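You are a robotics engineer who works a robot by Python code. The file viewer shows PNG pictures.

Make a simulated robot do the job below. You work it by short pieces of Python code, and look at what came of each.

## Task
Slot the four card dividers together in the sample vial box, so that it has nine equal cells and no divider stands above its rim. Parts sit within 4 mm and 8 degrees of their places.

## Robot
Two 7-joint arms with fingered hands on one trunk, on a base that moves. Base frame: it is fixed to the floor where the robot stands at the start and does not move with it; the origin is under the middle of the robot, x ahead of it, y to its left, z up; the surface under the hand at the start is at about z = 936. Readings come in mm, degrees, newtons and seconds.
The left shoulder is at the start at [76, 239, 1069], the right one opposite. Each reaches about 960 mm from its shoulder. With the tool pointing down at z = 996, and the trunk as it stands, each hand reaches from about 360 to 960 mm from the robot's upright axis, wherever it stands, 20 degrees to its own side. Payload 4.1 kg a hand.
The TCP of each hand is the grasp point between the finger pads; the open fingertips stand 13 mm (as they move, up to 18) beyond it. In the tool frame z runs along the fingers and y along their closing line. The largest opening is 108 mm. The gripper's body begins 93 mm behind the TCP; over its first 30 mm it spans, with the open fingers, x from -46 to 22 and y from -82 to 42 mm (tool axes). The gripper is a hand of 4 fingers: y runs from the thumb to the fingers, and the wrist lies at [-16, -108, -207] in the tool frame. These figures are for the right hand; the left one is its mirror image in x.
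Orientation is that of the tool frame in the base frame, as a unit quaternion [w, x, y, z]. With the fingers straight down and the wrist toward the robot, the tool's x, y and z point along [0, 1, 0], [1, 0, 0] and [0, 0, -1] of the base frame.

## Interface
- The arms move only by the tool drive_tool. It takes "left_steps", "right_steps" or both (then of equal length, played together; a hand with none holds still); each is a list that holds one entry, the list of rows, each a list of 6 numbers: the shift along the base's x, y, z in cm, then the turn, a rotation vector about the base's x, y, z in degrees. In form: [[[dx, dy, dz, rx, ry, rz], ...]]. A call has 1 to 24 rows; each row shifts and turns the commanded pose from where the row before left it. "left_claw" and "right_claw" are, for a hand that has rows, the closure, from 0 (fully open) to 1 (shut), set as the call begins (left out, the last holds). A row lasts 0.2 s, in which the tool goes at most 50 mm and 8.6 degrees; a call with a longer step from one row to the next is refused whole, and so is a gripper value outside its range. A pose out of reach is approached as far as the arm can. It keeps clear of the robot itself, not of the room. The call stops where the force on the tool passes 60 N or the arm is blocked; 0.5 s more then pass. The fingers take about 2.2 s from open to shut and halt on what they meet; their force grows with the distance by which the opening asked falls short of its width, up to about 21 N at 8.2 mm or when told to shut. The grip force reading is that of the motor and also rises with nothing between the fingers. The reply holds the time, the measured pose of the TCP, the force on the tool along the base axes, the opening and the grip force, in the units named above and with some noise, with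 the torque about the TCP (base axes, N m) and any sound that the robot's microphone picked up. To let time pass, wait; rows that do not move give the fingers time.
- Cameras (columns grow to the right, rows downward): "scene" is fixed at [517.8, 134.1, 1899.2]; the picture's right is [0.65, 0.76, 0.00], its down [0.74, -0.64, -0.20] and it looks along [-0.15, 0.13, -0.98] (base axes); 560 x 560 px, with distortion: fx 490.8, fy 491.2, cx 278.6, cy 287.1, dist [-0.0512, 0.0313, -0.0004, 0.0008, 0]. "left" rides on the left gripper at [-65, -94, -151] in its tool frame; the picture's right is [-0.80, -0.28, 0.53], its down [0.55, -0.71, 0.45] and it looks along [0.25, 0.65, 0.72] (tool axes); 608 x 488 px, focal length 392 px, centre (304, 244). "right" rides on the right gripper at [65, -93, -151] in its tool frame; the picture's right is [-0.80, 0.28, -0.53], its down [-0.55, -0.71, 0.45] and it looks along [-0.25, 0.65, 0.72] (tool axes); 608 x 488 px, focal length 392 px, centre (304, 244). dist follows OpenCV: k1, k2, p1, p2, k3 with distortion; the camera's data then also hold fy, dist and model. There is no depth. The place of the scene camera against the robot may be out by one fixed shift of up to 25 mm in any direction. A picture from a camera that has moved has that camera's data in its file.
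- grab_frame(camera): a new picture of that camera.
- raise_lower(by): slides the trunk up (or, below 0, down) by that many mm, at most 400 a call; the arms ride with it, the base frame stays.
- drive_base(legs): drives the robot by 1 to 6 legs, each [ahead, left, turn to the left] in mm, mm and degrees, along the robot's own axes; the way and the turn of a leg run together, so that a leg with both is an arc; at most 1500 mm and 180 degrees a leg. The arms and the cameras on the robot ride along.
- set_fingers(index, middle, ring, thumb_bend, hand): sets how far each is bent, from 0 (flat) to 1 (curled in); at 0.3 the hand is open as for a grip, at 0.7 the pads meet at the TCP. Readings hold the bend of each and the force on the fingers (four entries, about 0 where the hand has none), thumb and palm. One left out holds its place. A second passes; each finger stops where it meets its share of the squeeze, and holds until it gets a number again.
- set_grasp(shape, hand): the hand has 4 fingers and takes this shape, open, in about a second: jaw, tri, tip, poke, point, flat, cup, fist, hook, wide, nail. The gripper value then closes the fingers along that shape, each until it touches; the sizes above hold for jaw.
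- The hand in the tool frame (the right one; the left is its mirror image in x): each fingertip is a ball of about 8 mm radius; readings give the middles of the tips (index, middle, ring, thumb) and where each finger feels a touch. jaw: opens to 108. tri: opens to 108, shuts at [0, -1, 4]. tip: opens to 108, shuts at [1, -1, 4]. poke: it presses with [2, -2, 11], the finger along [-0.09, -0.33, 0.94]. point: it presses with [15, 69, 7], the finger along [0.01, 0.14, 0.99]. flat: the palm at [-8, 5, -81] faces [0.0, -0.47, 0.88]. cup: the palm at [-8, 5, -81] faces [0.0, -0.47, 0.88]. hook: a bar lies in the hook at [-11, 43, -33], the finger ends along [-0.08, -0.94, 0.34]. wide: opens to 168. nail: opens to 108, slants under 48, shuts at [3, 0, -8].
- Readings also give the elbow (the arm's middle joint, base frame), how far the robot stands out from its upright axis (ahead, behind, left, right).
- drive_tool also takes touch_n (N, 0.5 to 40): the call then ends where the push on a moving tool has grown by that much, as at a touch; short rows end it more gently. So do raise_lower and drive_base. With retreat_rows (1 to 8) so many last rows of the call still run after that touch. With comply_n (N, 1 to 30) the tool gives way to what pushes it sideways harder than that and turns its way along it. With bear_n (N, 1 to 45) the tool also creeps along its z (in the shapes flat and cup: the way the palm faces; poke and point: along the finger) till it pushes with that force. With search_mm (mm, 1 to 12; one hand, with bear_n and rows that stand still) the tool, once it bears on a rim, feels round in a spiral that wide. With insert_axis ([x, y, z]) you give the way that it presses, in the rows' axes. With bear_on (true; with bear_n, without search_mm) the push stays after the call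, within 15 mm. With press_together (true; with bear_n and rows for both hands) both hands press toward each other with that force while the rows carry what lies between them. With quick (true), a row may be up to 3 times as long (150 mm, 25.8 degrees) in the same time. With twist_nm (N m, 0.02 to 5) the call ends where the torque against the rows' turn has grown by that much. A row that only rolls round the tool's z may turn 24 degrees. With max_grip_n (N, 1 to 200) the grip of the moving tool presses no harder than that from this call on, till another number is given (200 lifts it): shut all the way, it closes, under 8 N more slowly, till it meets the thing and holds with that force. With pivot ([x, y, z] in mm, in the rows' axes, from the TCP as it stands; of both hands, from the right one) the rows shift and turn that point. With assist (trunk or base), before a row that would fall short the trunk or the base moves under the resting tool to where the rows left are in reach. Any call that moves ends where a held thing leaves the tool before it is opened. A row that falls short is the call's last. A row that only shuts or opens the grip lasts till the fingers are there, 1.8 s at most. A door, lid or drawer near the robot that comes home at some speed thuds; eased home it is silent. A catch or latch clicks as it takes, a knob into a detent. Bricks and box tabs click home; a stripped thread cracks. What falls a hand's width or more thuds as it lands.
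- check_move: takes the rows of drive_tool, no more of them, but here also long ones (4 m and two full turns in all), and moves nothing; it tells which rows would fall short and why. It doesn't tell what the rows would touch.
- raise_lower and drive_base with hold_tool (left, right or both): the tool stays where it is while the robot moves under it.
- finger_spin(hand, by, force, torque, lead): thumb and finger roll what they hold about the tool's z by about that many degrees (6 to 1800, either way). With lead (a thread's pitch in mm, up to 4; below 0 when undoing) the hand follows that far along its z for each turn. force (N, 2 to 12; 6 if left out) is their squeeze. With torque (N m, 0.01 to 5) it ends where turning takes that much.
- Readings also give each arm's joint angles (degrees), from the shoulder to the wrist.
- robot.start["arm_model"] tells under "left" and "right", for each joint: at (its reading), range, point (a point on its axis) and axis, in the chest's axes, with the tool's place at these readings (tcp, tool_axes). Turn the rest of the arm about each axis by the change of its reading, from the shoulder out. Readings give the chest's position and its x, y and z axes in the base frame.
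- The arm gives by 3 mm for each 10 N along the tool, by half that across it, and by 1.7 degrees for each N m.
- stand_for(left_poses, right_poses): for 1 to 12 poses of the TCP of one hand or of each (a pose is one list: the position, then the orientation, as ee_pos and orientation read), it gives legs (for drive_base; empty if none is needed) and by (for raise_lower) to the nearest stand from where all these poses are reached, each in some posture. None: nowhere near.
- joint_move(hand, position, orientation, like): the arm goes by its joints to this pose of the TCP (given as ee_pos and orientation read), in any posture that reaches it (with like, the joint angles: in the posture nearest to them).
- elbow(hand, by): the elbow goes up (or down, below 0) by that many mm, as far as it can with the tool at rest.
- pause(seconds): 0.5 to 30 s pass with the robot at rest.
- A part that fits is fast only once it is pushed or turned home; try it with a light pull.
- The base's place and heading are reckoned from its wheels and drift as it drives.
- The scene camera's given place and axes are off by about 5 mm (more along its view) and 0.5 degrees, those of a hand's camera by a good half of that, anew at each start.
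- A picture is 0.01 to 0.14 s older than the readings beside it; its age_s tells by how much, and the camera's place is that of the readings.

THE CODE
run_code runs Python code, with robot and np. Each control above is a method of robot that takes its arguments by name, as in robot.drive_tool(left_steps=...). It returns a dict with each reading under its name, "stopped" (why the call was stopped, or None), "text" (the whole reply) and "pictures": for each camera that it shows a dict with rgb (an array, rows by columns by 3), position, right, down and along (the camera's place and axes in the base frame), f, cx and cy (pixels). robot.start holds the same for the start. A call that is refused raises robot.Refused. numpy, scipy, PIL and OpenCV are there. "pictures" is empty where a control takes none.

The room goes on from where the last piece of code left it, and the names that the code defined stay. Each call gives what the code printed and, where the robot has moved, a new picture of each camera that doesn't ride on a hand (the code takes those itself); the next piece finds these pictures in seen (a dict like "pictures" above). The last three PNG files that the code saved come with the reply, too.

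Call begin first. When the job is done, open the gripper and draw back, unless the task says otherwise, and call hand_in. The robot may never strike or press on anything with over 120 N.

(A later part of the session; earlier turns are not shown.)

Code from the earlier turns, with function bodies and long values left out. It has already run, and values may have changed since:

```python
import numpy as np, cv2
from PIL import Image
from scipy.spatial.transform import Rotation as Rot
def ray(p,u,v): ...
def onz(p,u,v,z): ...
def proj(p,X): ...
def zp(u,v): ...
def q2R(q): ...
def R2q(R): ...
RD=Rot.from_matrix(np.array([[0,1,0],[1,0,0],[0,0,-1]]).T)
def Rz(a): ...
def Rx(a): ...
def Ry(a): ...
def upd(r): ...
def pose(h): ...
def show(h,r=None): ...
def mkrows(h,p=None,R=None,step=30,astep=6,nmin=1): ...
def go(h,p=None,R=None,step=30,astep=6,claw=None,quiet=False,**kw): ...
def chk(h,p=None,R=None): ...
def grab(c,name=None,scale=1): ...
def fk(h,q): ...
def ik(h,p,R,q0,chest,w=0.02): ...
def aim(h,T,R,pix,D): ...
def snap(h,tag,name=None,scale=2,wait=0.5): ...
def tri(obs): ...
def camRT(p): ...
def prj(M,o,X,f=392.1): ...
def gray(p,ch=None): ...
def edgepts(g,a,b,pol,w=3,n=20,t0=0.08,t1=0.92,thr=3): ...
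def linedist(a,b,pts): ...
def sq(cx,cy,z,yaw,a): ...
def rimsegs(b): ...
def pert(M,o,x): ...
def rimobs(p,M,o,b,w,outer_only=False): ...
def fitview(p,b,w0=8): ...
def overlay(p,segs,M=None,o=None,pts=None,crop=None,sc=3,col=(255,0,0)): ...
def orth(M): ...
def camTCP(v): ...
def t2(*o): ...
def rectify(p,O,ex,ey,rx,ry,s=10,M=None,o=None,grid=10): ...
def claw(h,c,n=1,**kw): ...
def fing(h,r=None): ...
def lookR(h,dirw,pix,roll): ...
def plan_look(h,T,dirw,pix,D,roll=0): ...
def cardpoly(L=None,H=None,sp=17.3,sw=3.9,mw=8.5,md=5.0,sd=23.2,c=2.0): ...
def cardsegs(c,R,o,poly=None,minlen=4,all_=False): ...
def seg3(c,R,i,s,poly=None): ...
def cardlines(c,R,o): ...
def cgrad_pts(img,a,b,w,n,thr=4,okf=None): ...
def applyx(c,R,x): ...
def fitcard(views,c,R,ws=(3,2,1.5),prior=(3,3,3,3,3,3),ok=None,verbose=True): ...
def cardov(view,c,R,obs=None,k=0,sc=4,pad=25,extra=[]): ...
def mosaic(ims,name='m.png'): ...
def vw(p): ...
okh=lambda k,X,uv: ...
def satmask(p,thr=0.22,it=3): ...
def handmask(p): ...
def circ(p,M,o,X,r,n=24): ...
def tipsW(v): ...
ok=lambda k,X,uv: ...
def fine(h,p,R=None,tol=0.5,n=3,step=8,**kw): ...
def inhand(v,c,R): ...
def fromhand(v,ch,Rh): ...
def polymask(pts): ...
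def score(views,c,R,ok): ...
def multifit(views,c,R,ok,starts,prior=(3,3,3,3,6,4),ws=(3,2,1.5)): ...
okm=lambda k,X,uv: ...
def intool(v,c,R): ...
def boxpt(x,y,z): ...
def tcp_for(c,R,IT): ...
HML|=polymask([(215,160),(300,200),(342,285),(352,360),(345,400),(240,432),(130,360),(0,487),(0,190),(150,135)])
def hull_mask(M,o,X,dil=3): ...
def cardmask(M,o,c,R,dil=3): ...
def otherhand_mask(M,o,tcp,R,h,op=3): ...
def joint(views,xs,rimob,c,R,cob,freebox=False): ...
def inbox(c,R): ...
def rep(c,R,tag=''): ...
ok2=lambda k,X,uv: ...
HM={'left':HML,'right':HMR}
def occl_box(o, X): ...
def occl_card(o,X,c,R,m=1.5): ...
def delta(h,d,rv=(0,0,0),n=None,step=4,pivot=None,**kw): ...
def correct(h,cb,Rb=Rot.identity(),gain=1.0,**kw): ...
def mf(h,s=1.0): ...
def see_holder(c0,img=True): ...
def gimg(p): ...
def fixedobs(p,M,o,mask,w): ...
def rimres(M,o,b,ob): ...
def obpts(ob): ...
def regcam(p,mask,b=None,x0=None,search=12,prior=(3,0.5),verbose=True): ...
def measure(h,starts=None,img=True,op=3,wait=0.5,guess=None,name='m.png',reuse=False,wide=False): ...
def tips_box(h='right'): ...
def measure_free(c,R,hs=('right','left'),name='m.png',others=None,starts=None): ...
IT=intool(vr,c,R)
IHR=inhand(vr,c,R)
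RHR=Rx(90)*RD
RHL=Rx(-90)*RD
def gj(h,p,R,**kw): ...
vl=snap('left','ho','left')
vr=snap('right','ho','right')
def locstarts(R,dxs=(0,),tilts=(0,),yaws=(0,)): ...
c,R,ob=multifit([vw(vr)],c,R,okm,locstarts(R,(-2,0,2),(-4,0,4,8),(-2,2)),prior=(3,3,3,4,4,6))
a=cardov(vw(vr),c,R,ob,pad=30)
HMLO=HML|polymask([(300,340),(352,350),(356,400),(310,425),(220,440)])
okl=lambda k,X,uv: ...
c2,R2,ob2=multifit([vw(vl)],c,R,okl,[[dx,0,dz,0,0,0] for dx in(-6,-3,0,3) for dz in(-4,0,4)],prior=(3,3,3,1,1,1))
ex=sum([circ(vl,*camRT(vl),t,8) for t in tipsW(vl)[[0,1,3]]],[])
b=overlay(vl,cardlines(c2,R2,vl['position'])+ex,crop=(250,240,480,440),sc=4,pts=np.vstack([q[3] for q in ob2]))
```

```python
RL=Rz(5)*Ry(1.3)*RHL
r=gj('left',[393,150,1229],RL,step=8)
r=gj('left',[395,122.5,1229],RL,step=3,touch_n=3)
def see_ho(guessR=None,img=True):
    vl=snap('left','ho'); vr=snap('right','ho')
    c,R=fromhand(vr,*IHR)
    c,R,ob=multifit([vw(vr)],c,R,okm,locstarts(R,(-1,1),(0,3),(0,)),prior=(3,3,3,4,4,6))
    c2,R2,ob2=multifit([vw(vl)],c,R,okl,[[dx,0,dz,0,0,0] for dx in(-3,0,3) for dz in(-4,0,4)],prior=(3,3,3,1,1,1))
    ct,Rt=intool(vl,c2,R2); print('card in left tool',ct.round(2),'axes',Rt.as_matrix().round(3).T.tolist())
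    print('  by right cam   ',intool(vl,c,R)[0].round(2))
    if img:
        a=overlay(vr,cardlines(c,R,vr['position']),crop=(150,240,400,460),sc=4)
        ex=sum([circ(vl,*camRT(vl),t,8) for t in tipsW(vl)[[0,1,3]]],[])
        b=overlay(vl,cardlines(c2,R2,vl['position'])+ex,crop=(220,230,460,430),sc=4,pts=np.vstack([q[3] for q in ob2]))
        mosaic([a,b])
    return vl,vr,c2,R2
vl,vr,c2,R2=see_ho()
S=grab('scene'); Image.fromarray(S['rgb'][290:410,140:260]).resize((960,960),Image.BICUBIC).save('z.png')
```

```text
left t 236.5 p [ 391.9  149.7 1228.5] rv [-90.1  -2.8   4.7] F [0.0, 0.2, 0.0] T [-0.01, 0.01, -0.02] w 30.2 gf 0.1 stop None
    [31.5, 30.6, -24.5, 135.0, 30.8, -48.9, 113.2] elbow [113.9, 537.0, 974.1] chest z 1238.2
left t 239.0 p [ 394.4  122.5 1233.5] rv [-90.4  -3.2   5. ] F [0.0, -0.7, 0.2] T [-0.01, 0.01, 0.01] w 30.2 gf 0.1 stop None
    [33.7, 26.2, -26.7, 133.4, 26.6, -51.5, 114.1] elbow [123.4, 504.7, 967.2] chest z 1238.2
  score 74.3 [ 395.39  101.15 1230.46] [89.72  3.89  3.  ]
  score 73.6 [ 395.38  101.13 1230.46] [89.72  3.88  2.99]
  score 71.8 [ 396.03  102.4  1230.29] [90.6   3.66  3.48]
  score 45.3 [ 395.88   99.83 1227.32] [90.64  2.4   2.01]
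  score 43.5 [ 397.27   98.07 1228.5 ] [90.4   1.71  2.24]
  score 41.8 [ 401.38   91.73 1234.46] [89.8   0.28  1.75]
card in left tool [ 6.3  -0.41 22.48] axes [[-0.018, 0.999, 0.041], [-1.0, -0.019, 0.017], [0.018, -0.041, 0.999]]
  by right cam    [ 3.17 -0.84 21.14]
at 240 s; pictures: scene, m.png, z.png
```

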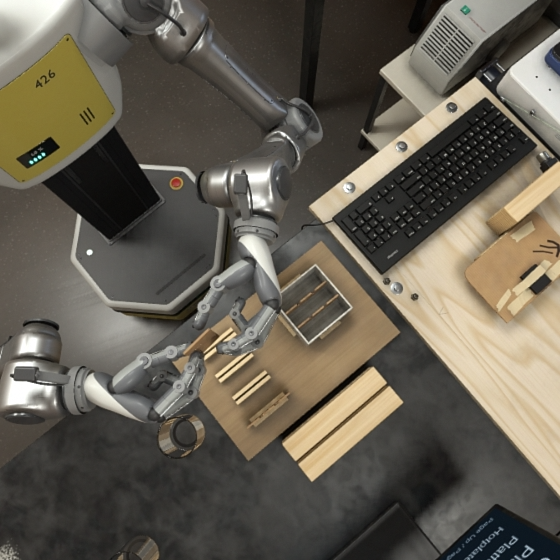

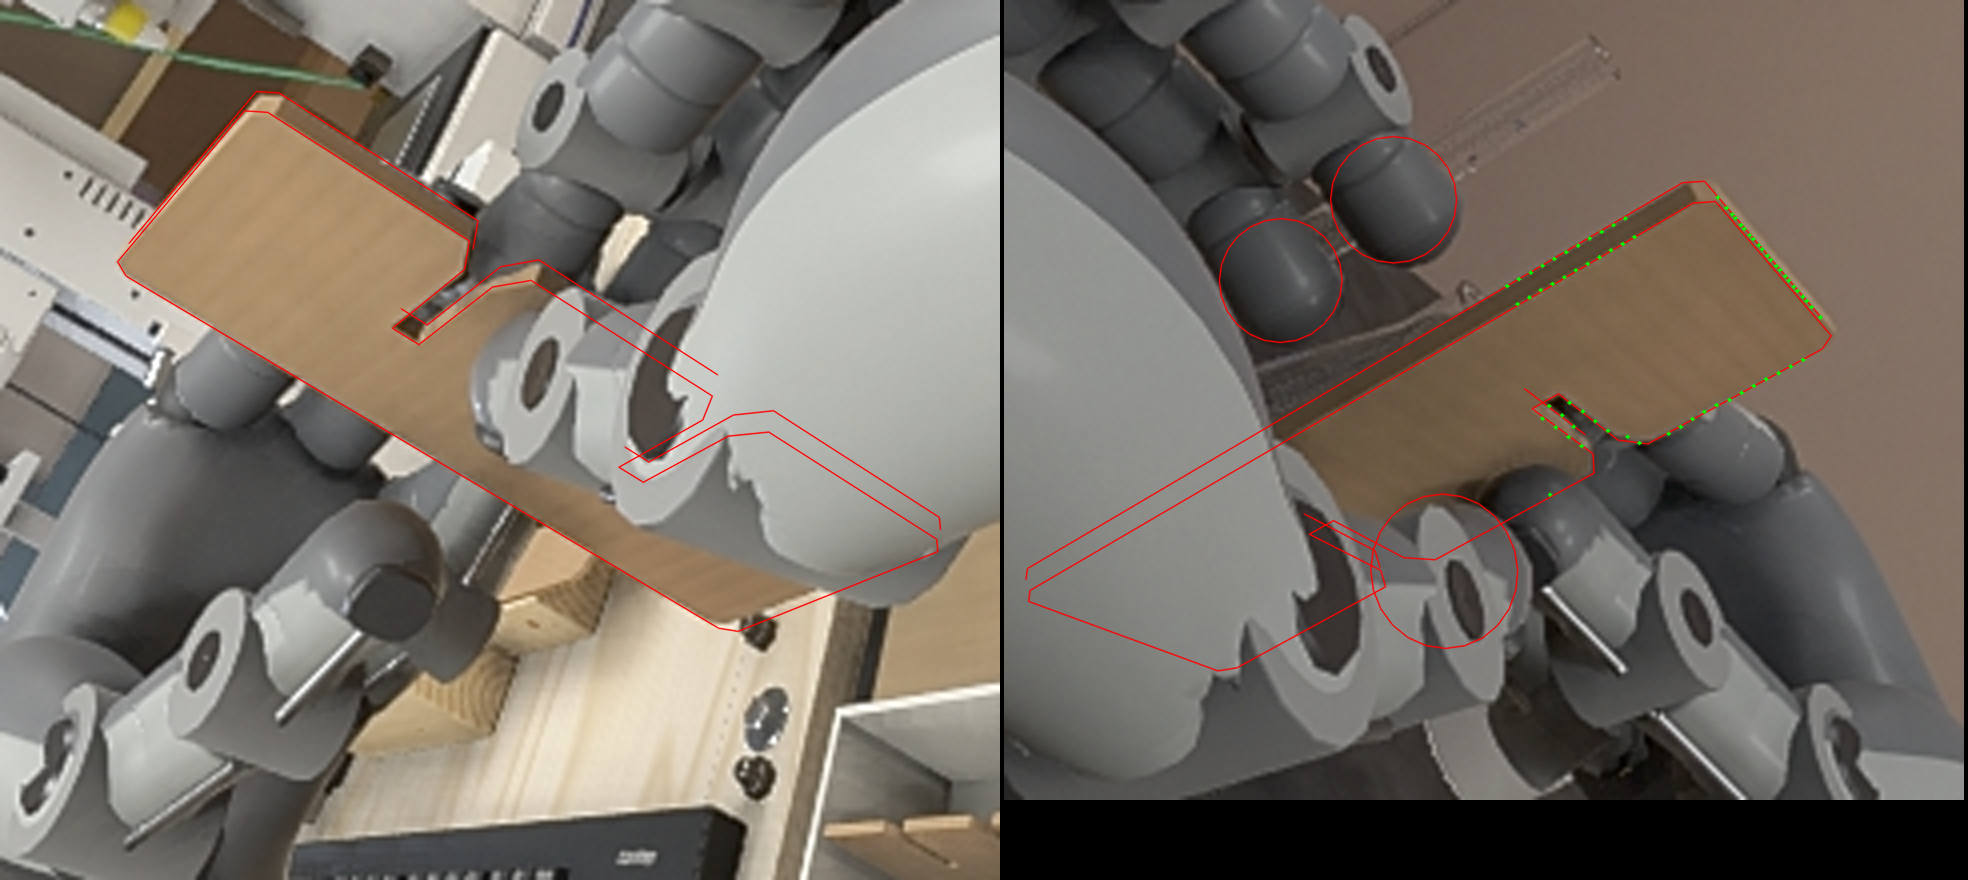

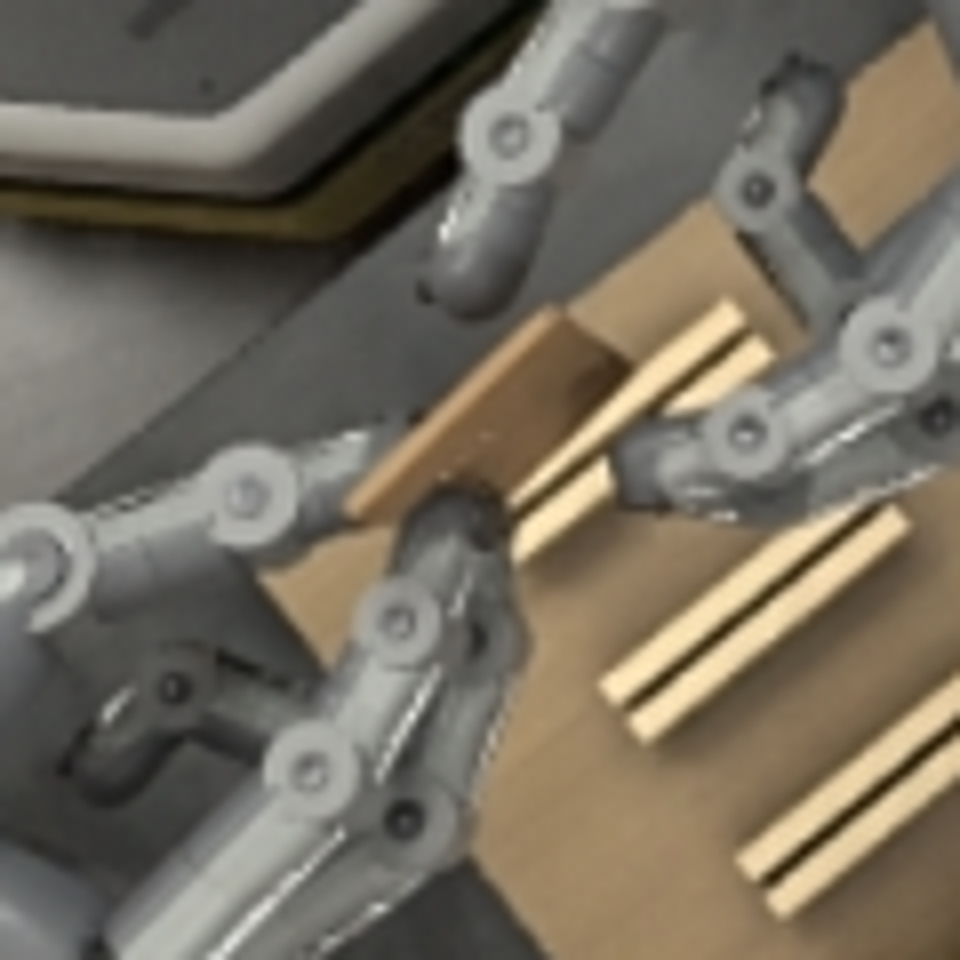

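```python
r=delta('left',[0,-2.3,-3.8],n=3,touch_n=3)
def see_ho(img=True):
    vl=snap('left','ho'); vr=snap('right','ho')
    c,R=fromhand(vr,*IHR)
    c,R,ob=multifit([vw(vr)],c,R,okm,locstarts(R,(-1,1),(0,3),(0,)),prior=(3,3,3,4,4,6))
    ry=(c-vl['position']); ry/=np.linalg.norm(ry)
    st=[np.r_[np.array([dx,0,dz])+k*ry,0,0,0] for dx in(-2,0,2) for dz in(-4,-2,0,2) for k in(-3,2)]
    c2,R2,ob2=multifit([vw(vl)],c,R,okl,st,prior=(3,3,3,.4,.4,.4),ws=(2,1.5))
    ct,Rt=intool(vl,c2,R2); print('card in left tool',ct.round(2),'axes',Rt.as_matrix().round(3).T.tolist())
    print('  by right cam   ',intool(vl,c,R)[0].round(2))
    if img:
        a=overlay(vr,cardlines(c,R,vr['position']),crop=(150,240,400,460),sc=4)
        ex=sum([circ(vl,*camRT(vl),t,8) for t in tipsW(vl)[[0,1,3]]],[])
        b=overlay(vl,cardlines(c2,R2,vl['position'])+ex,crop=(220,230,460,430),sc=4,pts=np.vstack([q[3] for q in ob2]))
        mosaic([a,b])
    return vl,vr,c2,R2
vl,vr,c2,R2=see_ho()
```

```text
left t 241.2 p [ 397.   120.3 1227.1] rv [-90.3  -3.2   4.9] F [0.7, 0.1, -0.5] T [-0.02, 0.01, 0.01] w 30.2 gf 0.1 stop None
  score 73.8 [ 396.14  102.7  1230.36] [90.91  3.8   3.56]
  score 73.7 [ 396.11  102.63 1230.38] [90.91  3.78  3.56]
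  score 73.6 [ 396.11  102.65 1230.37] [90.91  3.79  3.55]
  score 52.2 [ 399.88   93.25 1227.83] [90.9   1.15  0.93]
  score 48.4 [ 394.88  100.99 1227.47] [90.98  2.46  2.21]
  score 48.1 [ 394.67  101.29 1227.54] [90.95  2.53  2.27]
card in left tool [-0.3   0.35 26.9 ] axes [[-0.02, 0.998, 0.067], [-1.0, -0.021, 0.021], [0.022, -0.066, 0.998]]
  by right cam    [-2.82 -2.57 17.16]
at 242 s; pictures: scene, m.png
```

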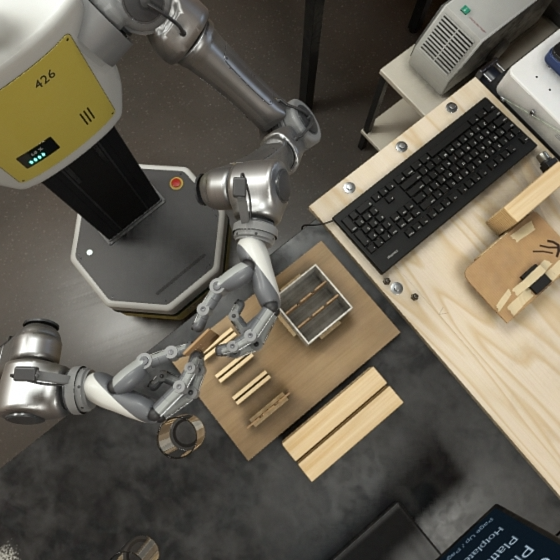

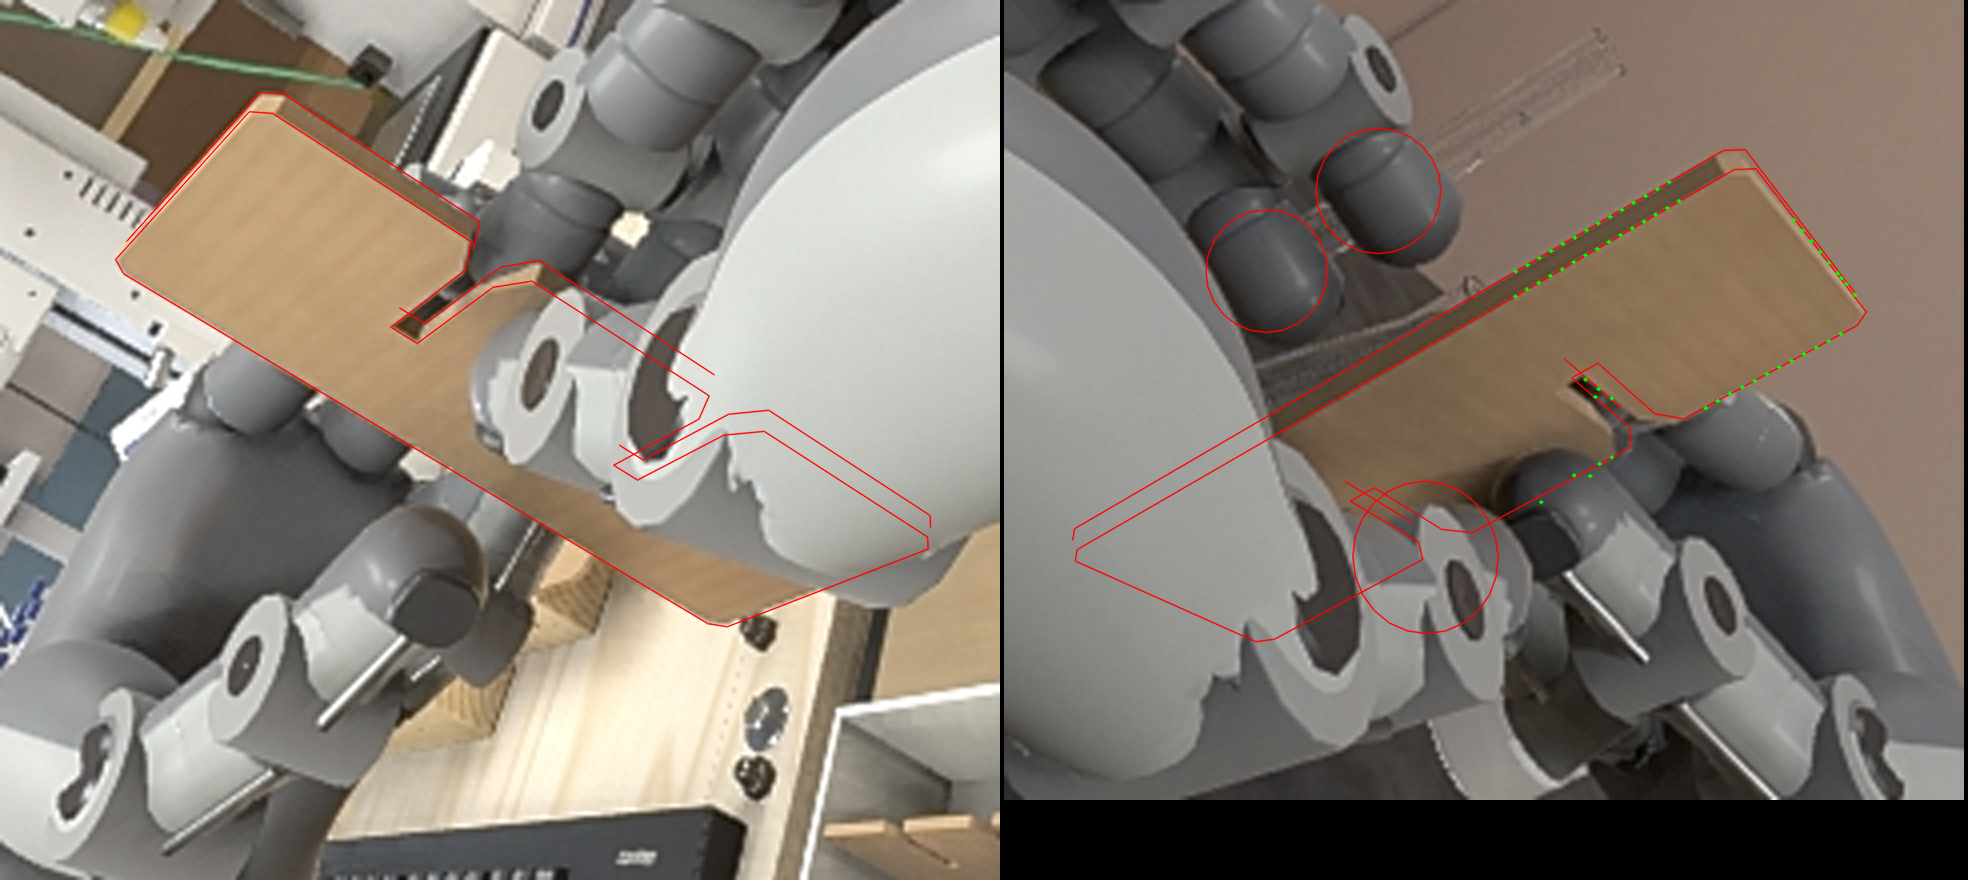

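```python
r=claw('left',0.88,2); fing('left'); fing('right')
vl=snap('left','ho'); vr=snap('right','ho')
c,R=fromhand(vr,*IHR)
c,R,ob=multifit([vw(vr)],c,R,okm,locstarts(R,(-1,1),(0,3),(0,)),prior=(3,3,3,4,4,6))
S=grab('scene')
a=overlay(vr,[],crop=(150,240,400,460),sc=4); b=overlay(vl,[],crop=(220,230,460,430),sc=4); mosaic([a,b])
Image.fromarray(S['rgb'][310:390,160:240]).resize((960,960),Image.BICUBIC).save('z.png')
```

```text
left tri w 10.9 gf 0.1 tips [[-9.3, 12.4, 4.3], [9.5, 13.1, 4.3], [26.6, -8.3, -61.1], [-0.9, -11.7, 3.0]] bend [0.67, 0.67, 0.96, 0.66] ff [0.0, 0.0, 0.0, 0.0, 0.0, 0.0]
right tri w 0.9 gf 8.2 tips [[9.2, 7.0, 3.5], [-9.5, 7.6, 3.4], [-26.5, -5.1, -70.8], [1.2, -8.0, 2.8]] bend [0.7, 0.7, 1.0, 0.7] ff [3.4, 2.7, 0.1, 0.0, 5.9, 0.0]
  score 70.9 [ 395.85  102.09 1230.42] [90.63  3.3   3.08]
  score 70.8 [ 395.87  102.12 1230.41] [90.59  3.32  3.07]
  score 70.4 [ 395.83  102.04 1230.42] [90.59  3.31  3.07]
at 245 s; pictures: scene, m.png, z.png
```

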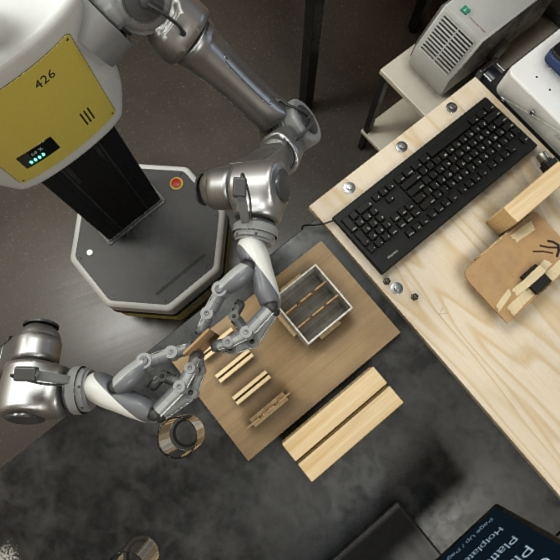

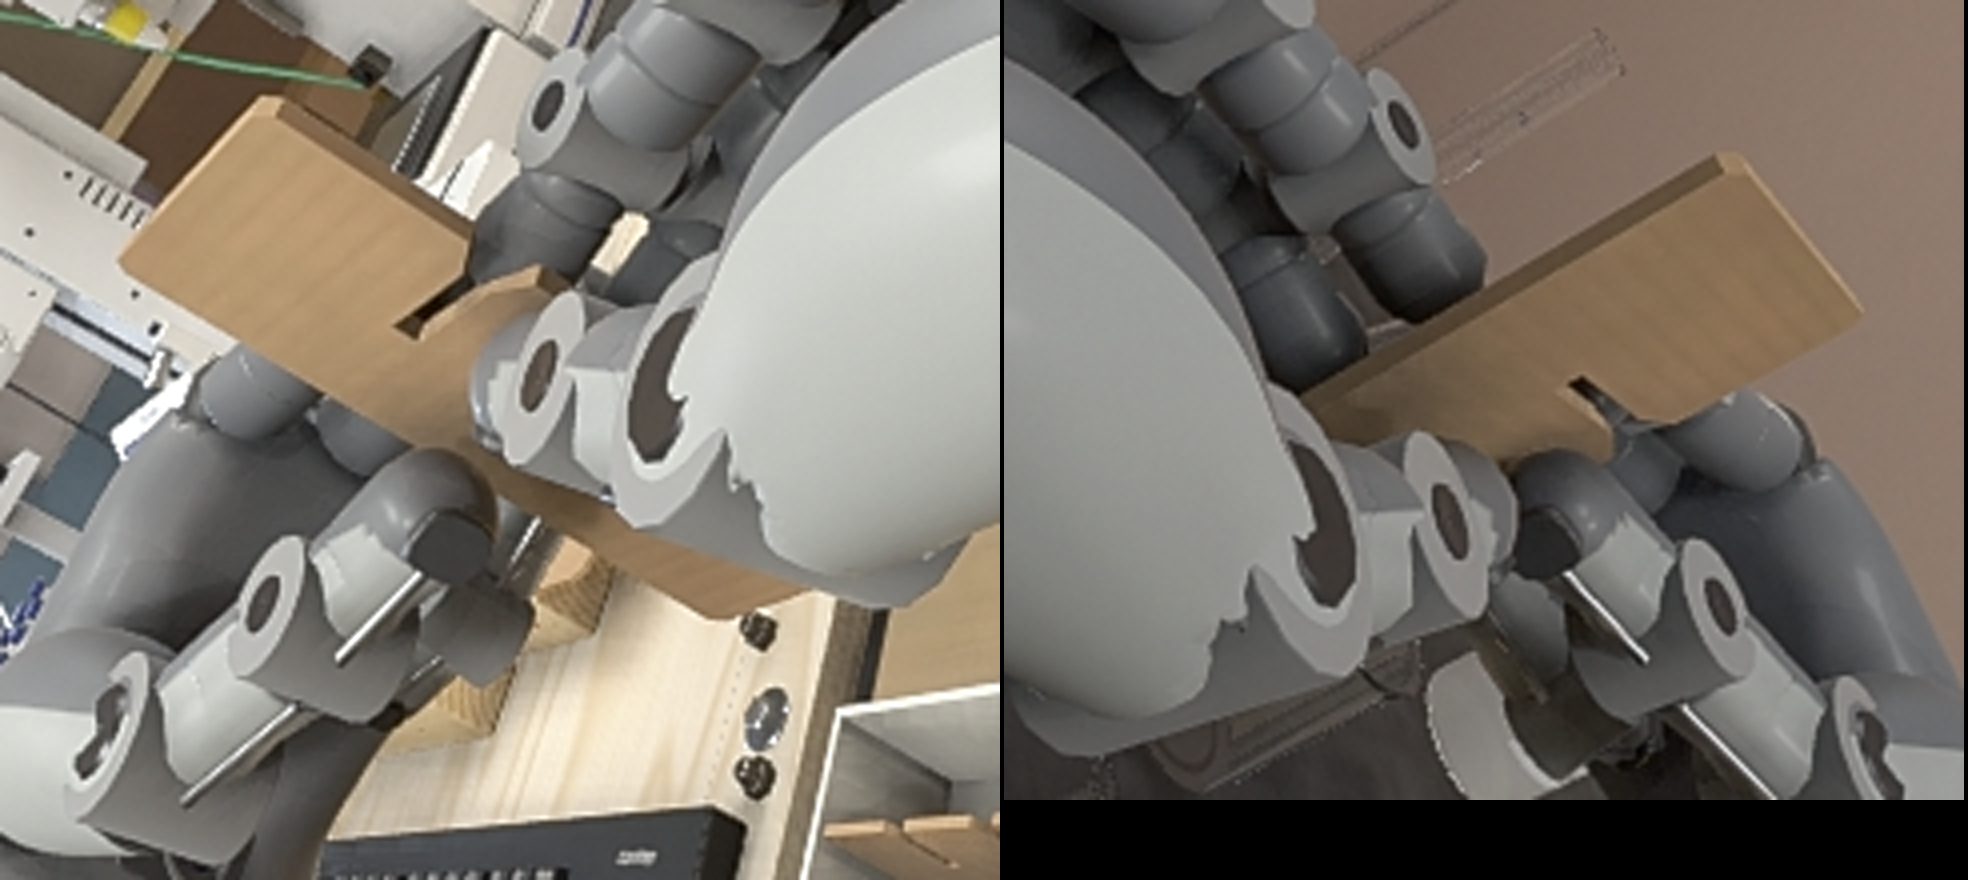

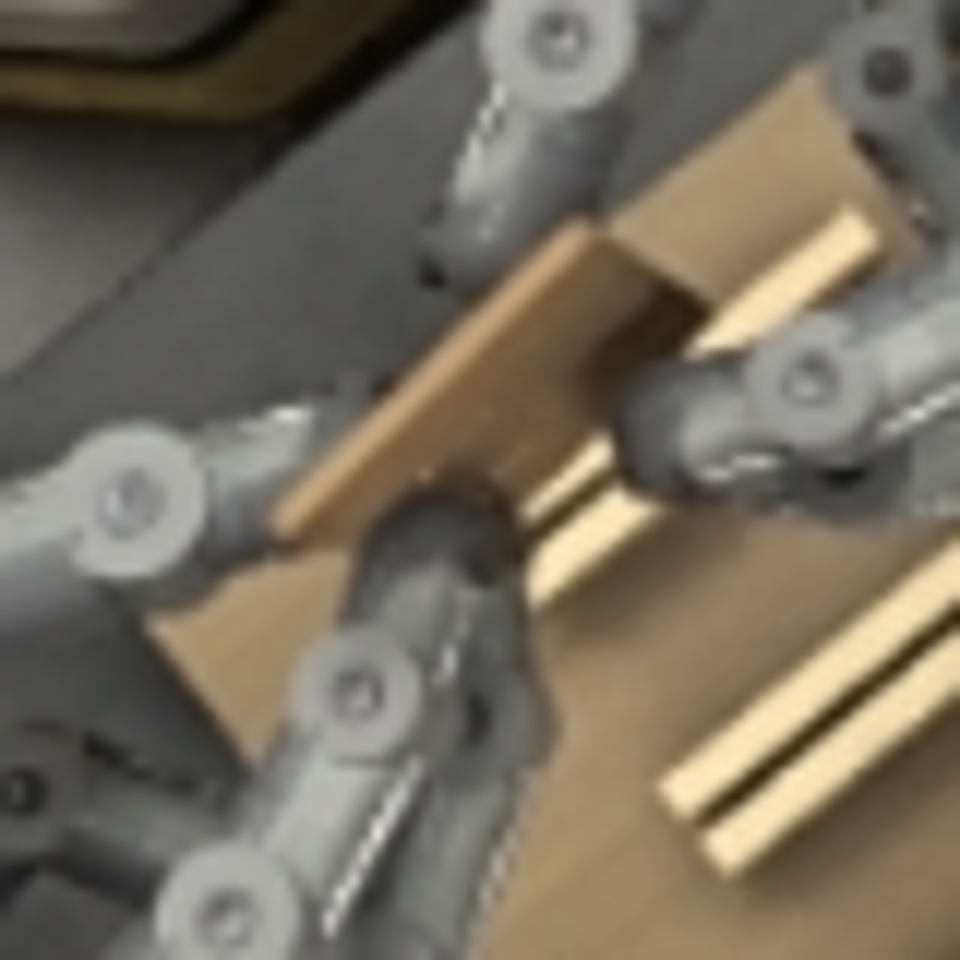

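```python
r=delta('left',[-2.3,0,0.5],n=3); fing('left')
r=claw('left',1.0,1,max_grip_n=7); r=upd(robot.pause(seconds=1.0)); fing('left'); fing('right'); print(r.get('left_touch'),r.get('right_touch'),r['left_mean force'],r['right_mean force'])
vl=snap('left','ho'); vr=snap('right','ho')
a=overlay(vr,[],crop=(150,240,400,460),sc=4); b=overlay(vl,[],crop=(220,230,460,430),sc=4); mosaic([a,b])
```

```text
left t 246.2 p [ 392.9  120.4 1227.6] rv [-90.2  -3.1   5. ] F [-1.1, 0.3, 0.4] T [0.02, 0.02, 0.02] w 12.8 gf 0.1 stop None
left tri w 12.8 gf 0.1 tips [[-9.0, 13.7, 4.5], [9.2, 13.5, 3.5], [26.7, -6.7, -60.0], [-0.2, -15.0, 3.5]] bend [0.65, 0.65, 0.95, 0.65] ff [0.1, 0.0, 0.1, 0.0, 0.2, 0.1]
left tri w 0.0 gf 7.3 tips [[-9.3, 5.2, 5.4], [9.6, 7.0, 3.7], [26.9, -6.1, -69.1], [-1.1, -7.3, 2.5]] bend [0.7, 0.7, 1.0, 0.7] ff [3.8, 2.9, 0.0, 0.0, 5.9, 0.0]
right tri w 0.0 gf 8.2 tips [[9.2, 7.0, 3.5], [-8.7, 7.5, 4.1], [-26.5, -5.1, -70.8], [0.9, -6.8, 3.4]] bend [0.7, 0.7, 1.0, 0.7] ff [3.2, 2.4, 0.0, 0.0, 6.6, 0.0]
[[-9.1, 0.9, 5.4], [10.0, 1.2, 5.5], None, [-1.1, -2.1, 2.6]] [[8.5, 2.1, 3.4], [-9.7, 2.7, 3.2], None, [0.1, -1.1, 3.8]] [0.83, -0.62, -0.01] [-0.68, 0.86, 0.32]
at 249 s; pictures: scene, m.png
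```

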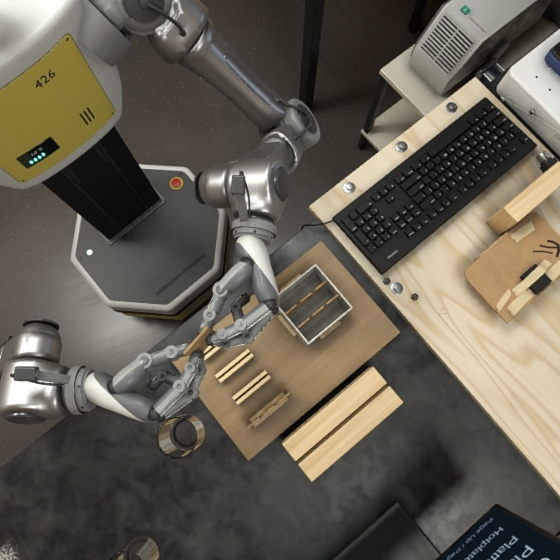

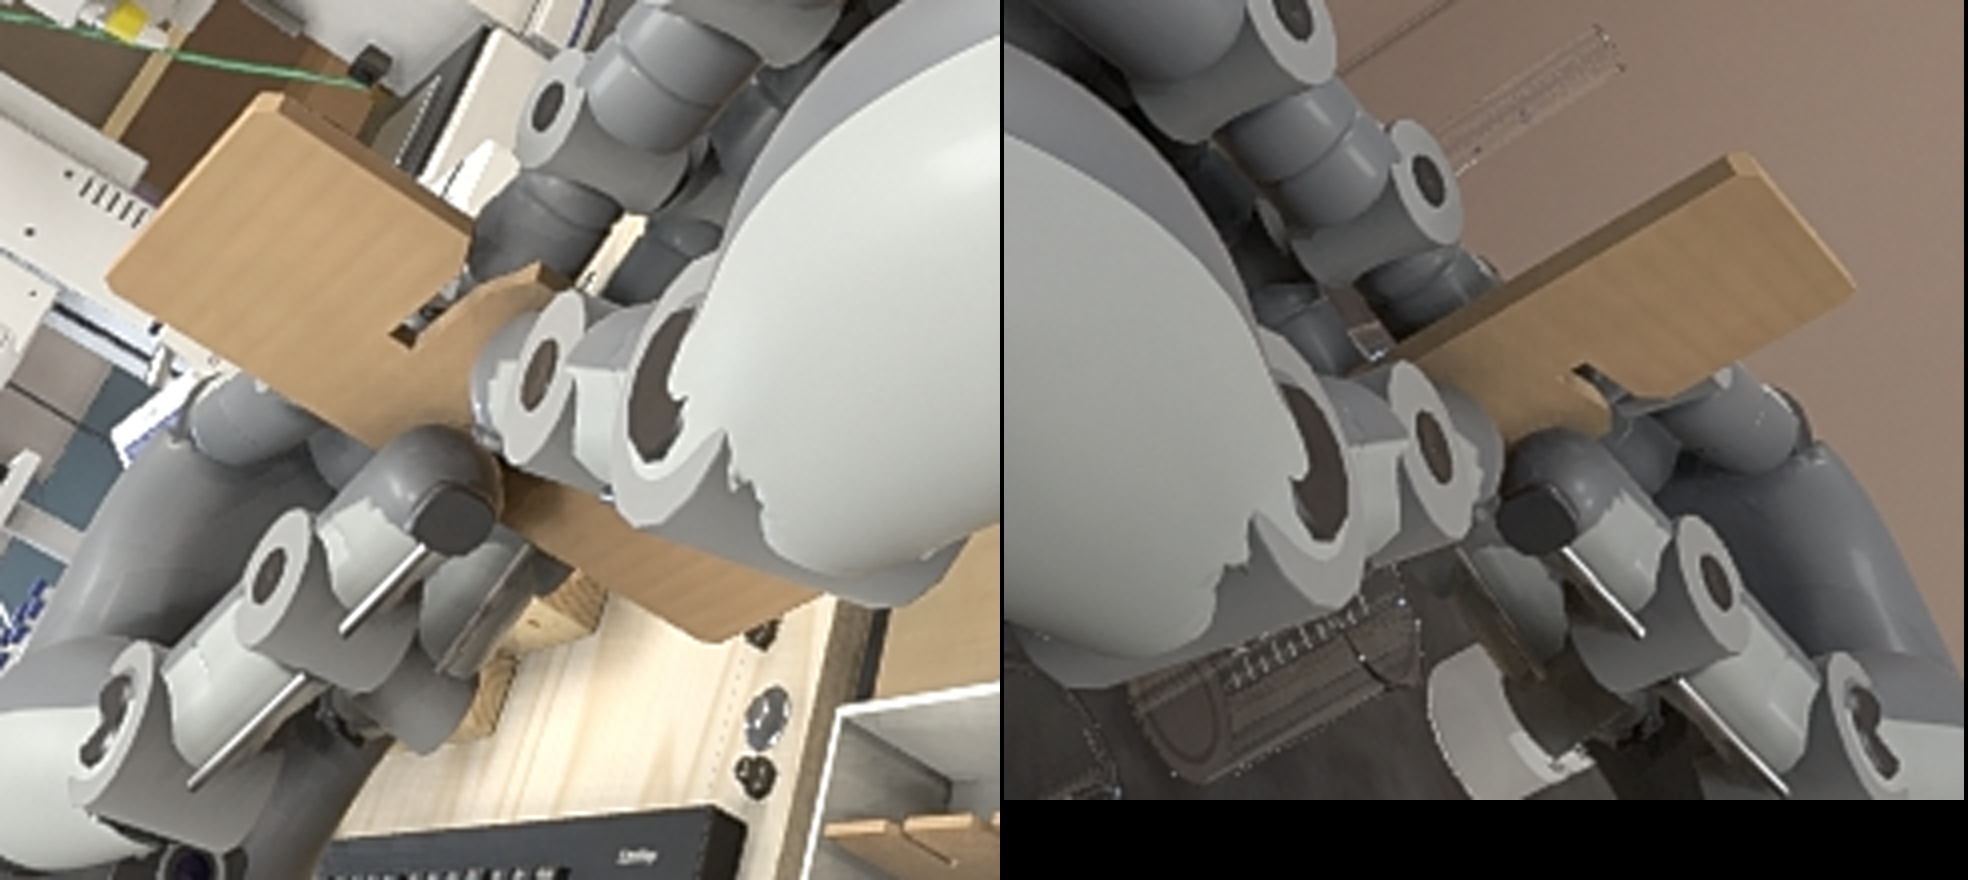

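```python
r=claw('right',0.78,2); fing('left'); fing('right')
r=delta('right',[0,-40,0],step=5); r=delta('right',[0,-40,0],step=15); fing('left')
vl=snap('left','ho'); vr=snap('right','ho')
okL=lambda k,X,uv: not HMLC[int(uv[1]),int(uv[0])]
HMLC=polymask([(0,190),(150,135),(205,138),(300,215),(335,270),(346,305),(340,322),(348,345),(342,368),(310,385),(240,405),(130,360),(0,487)])
c0=vl['tcp']+vl['R'].apply([1,-1,19]); R0=vl['R']*Rot.from_matrix(np.array([[0,1,0],[-1,0,0],[0,0,1]]).T)
ry=(c0-vl['position']); ry/=np.linalg.norm(ry)
st=[np.r_[R0.apply([dx,dy,0]),R0.apply([0,ty,0])] for dx in(-2,0,2) for dy in(-2,1) for ty in(-4,0,4)]
c2,R2,ob2=multifit([vw(vl)],c0,R0,okL,st,prior=(3,3,3,4,4,4))
ct,Rt=intool(vl,c2,R2); print('card in left tool',ct.round(2),'axes',Rt.as_matrix().round(3).T.tolist())
a=overlay(vr,cardlines(c2,R2,vr['position']),crop=(100,280,350,488),sc=4); b=cardov(vw(vl),c2,R2,ob2,pad=30); mosaic([a,b])
```

```text
left tri w 0.0 gf 6.9 tips [[-9.2, 5.9, 5.1], [9.6, 7.0, 3.7], [27.1, -4.8, -70.7], [-1.1, -7.3, 2.5]] bend [0.7, 0.7, 1.0, 0.7] ff [3.8, 2.6, 0.1, 0.0, 6.4, 0.0]
right tri w 25.0 gf 0.0 tips [[9.2, 19.5, 4.1], [-8.8, 19.9, 3.8], [-27.1, -7.3, -59.6], [-0.9, -19.4, 2.5]] bend [0.61, 0.61, 0.95, 0.61] ff [0.0, 0.0, 0.0, 0.1, 0.0, 0.0]
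right t 254.1 p [ 397.9   43.5 1229.8] rv [90.2  0.   0.3] F [-0.2, -0.1, 0.2] T [-0.04, -0.05, 0.01] w 25.0 gf 0.0 stop None
right t 255.2 p [ 398.2    4.4 1229.3] rv [90.2  0.   0.3] F [0.5, -0.2, 0.3] T [0.02, -0.02, -0.02] w 25.0 gf 0.1 stop None
left tri w 0.0 gf 6.8 tips [[-9.2, 5.9, 5.1], [9.6, 7.0, 3.7], [27.1, -4.8, -70.7], [-1.1, -7.3, 2.5]] bend [0.7, 0.7, 1.0, 0.7] ff [3.8, 2.6, 0.0, 0.0, 6.5, 0.1]
  score 63.0 [ 395.79   94.25 1227.18] [91.54 -0.48 -0.58]
  score 58.6 [ 391.75  100.58 1227.76] [91.5   0.66  0.65]
  score 58.3 [ 391.82  100.43 1227.69] [91.15  0.52  0.77]
card in left tool [ 0.21  0.56 26.2 ] axes [[-0.021, 0.995, 0.101], [-0.999, -0.025, 0.031], [0.033, -0.1, 0.994]]
at 256 s; pictures: scene
```

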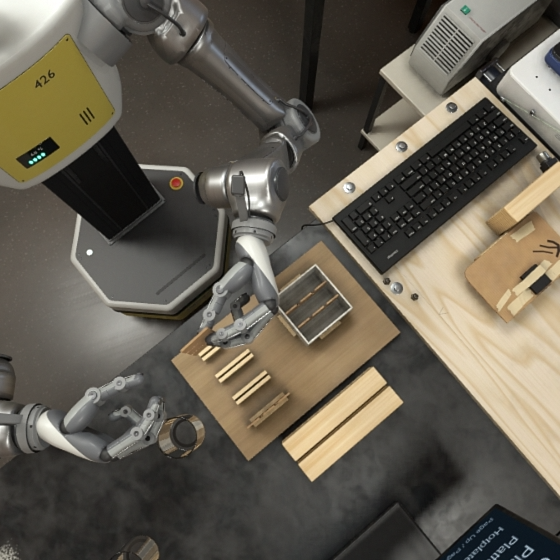

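```python
a=overlay(vr,cardlines(c2,R2,vr['position']),crop=(100,280,350,488),sc=4); b=cardov(vw(vl),c2,R2,ob2,pad=30); mosaic([a,b],'m3.png')
```

```text
at 256 s; pictures: none, as the robot has not moved
```

```python
print(Image.open('m3.png').size)
def mosaic(ims,name='m.png'):
    H=max(i.shape[0] for i in ims); im=Image.fromarray(np.hstack([np.pad(i,((0,H-i.shape[0]),(0,4),(0,0))) for i in ims]))
    if im.width>1900: im=im.resize((1900,int(im.height*1900/im.width)),Image.LANCZOS)
    im.save(name)
mosaic([a,b],'m.png')
```

```text
(2052, 832)
at 256 s; pictures: m.png
```

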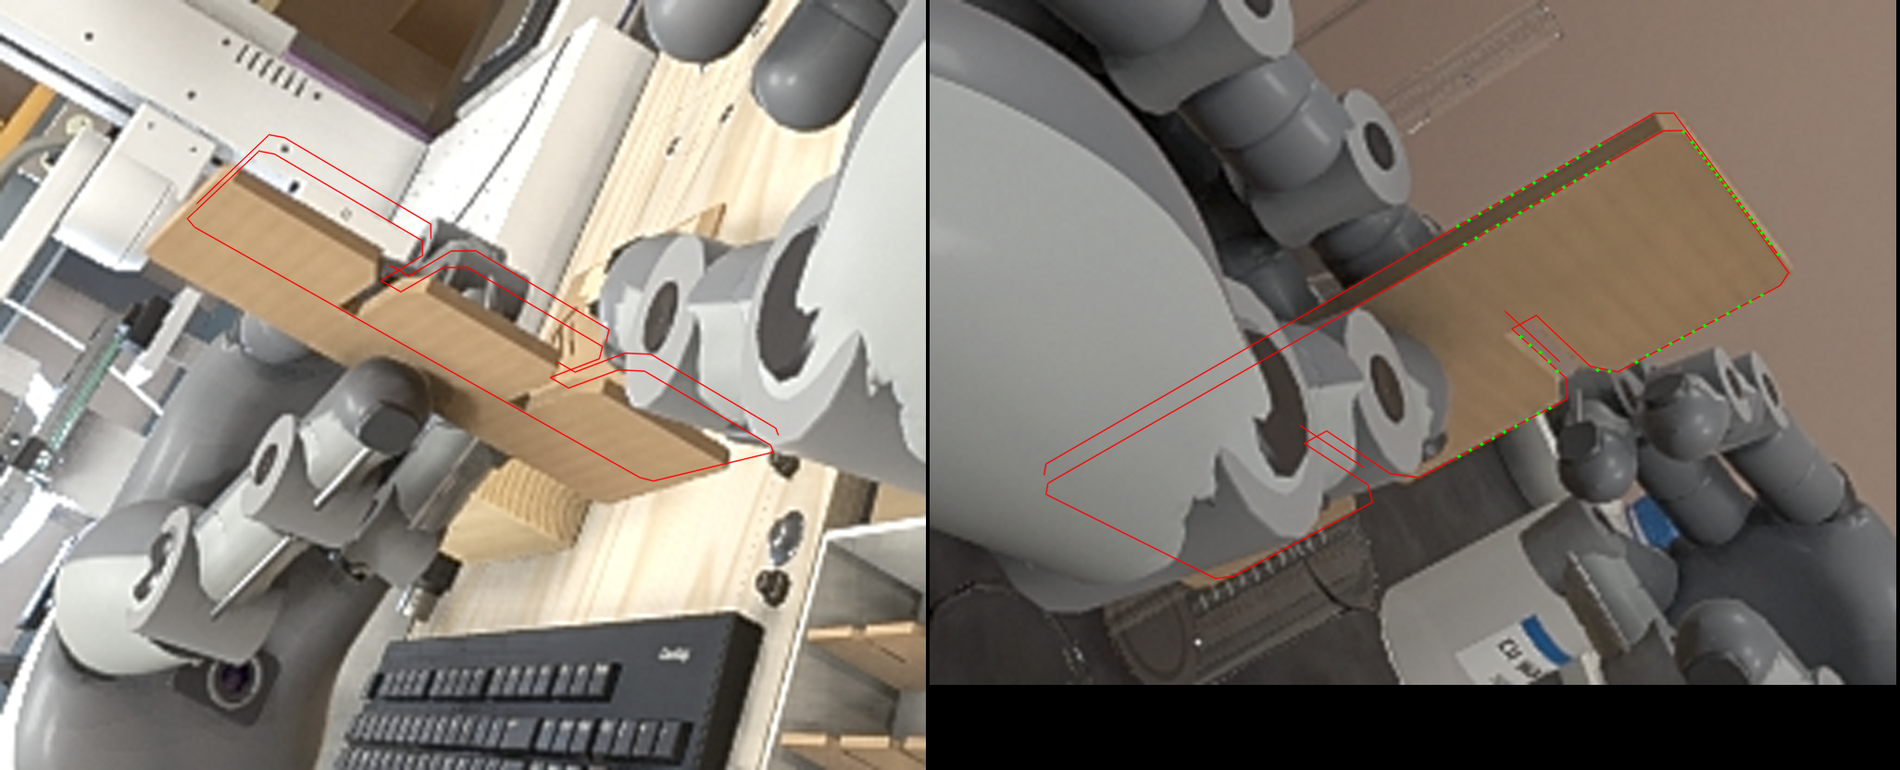

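```python
HMLC=polymask([(0,190),(150,135),(205,138),(300,195),(338,265),(346,298),(322,318),(336,326),(348,345),(344,359),(333,366),(311,371),(301,381),(279,390),(244,403),(225,397),(130,360),(0,487)])
HM['left']=HMLC
c2,R2,ob2=multifit([vw(vl)],np.array([391.75,100.58,1227.76]),Rot.from_rotvec([91.3,0.6,0.7],degrees=True),okL,[np.r_[k*ry,0,0,0] for k in(-3,-1.5,0,1.5)],prior=(2,2,2,3,3,3),ws=(2,1.5))
ct,Rt=intool(vl,c2,R2); print('card in left tool',ct.round(2),'axes',Rt.as_matrix().round(3).T.tolist())
a=overlay(vr,cardlines(c2,R2,vr['position']),crop=(100,280,350,488),sc=4); b=cardov(vw(vl),c2,R2,ob2,pad=30); mosaic([a,b])
ITL=(ct,Rt); IHL=inhand(vl,c2,R2)
```

```text
score 73.8 [ 391.62  100.93 1227.84] [91.61  0.59  0.73]
  score 72.5 [ 391.86  100.55 1227.75] [91.57  0.52  0.69]
  score 71.6 [ 391.31  101.39 1227.95] [91.32  0.56  0.95]
card in left tool [-0.39 -3.01 19.18] axes [[-0.025, 0.997, 0.074], [-0.999, -0.027, 0.032], [0.034, -0.074, 0.997]]
at 256 s; pictures: m.png
```

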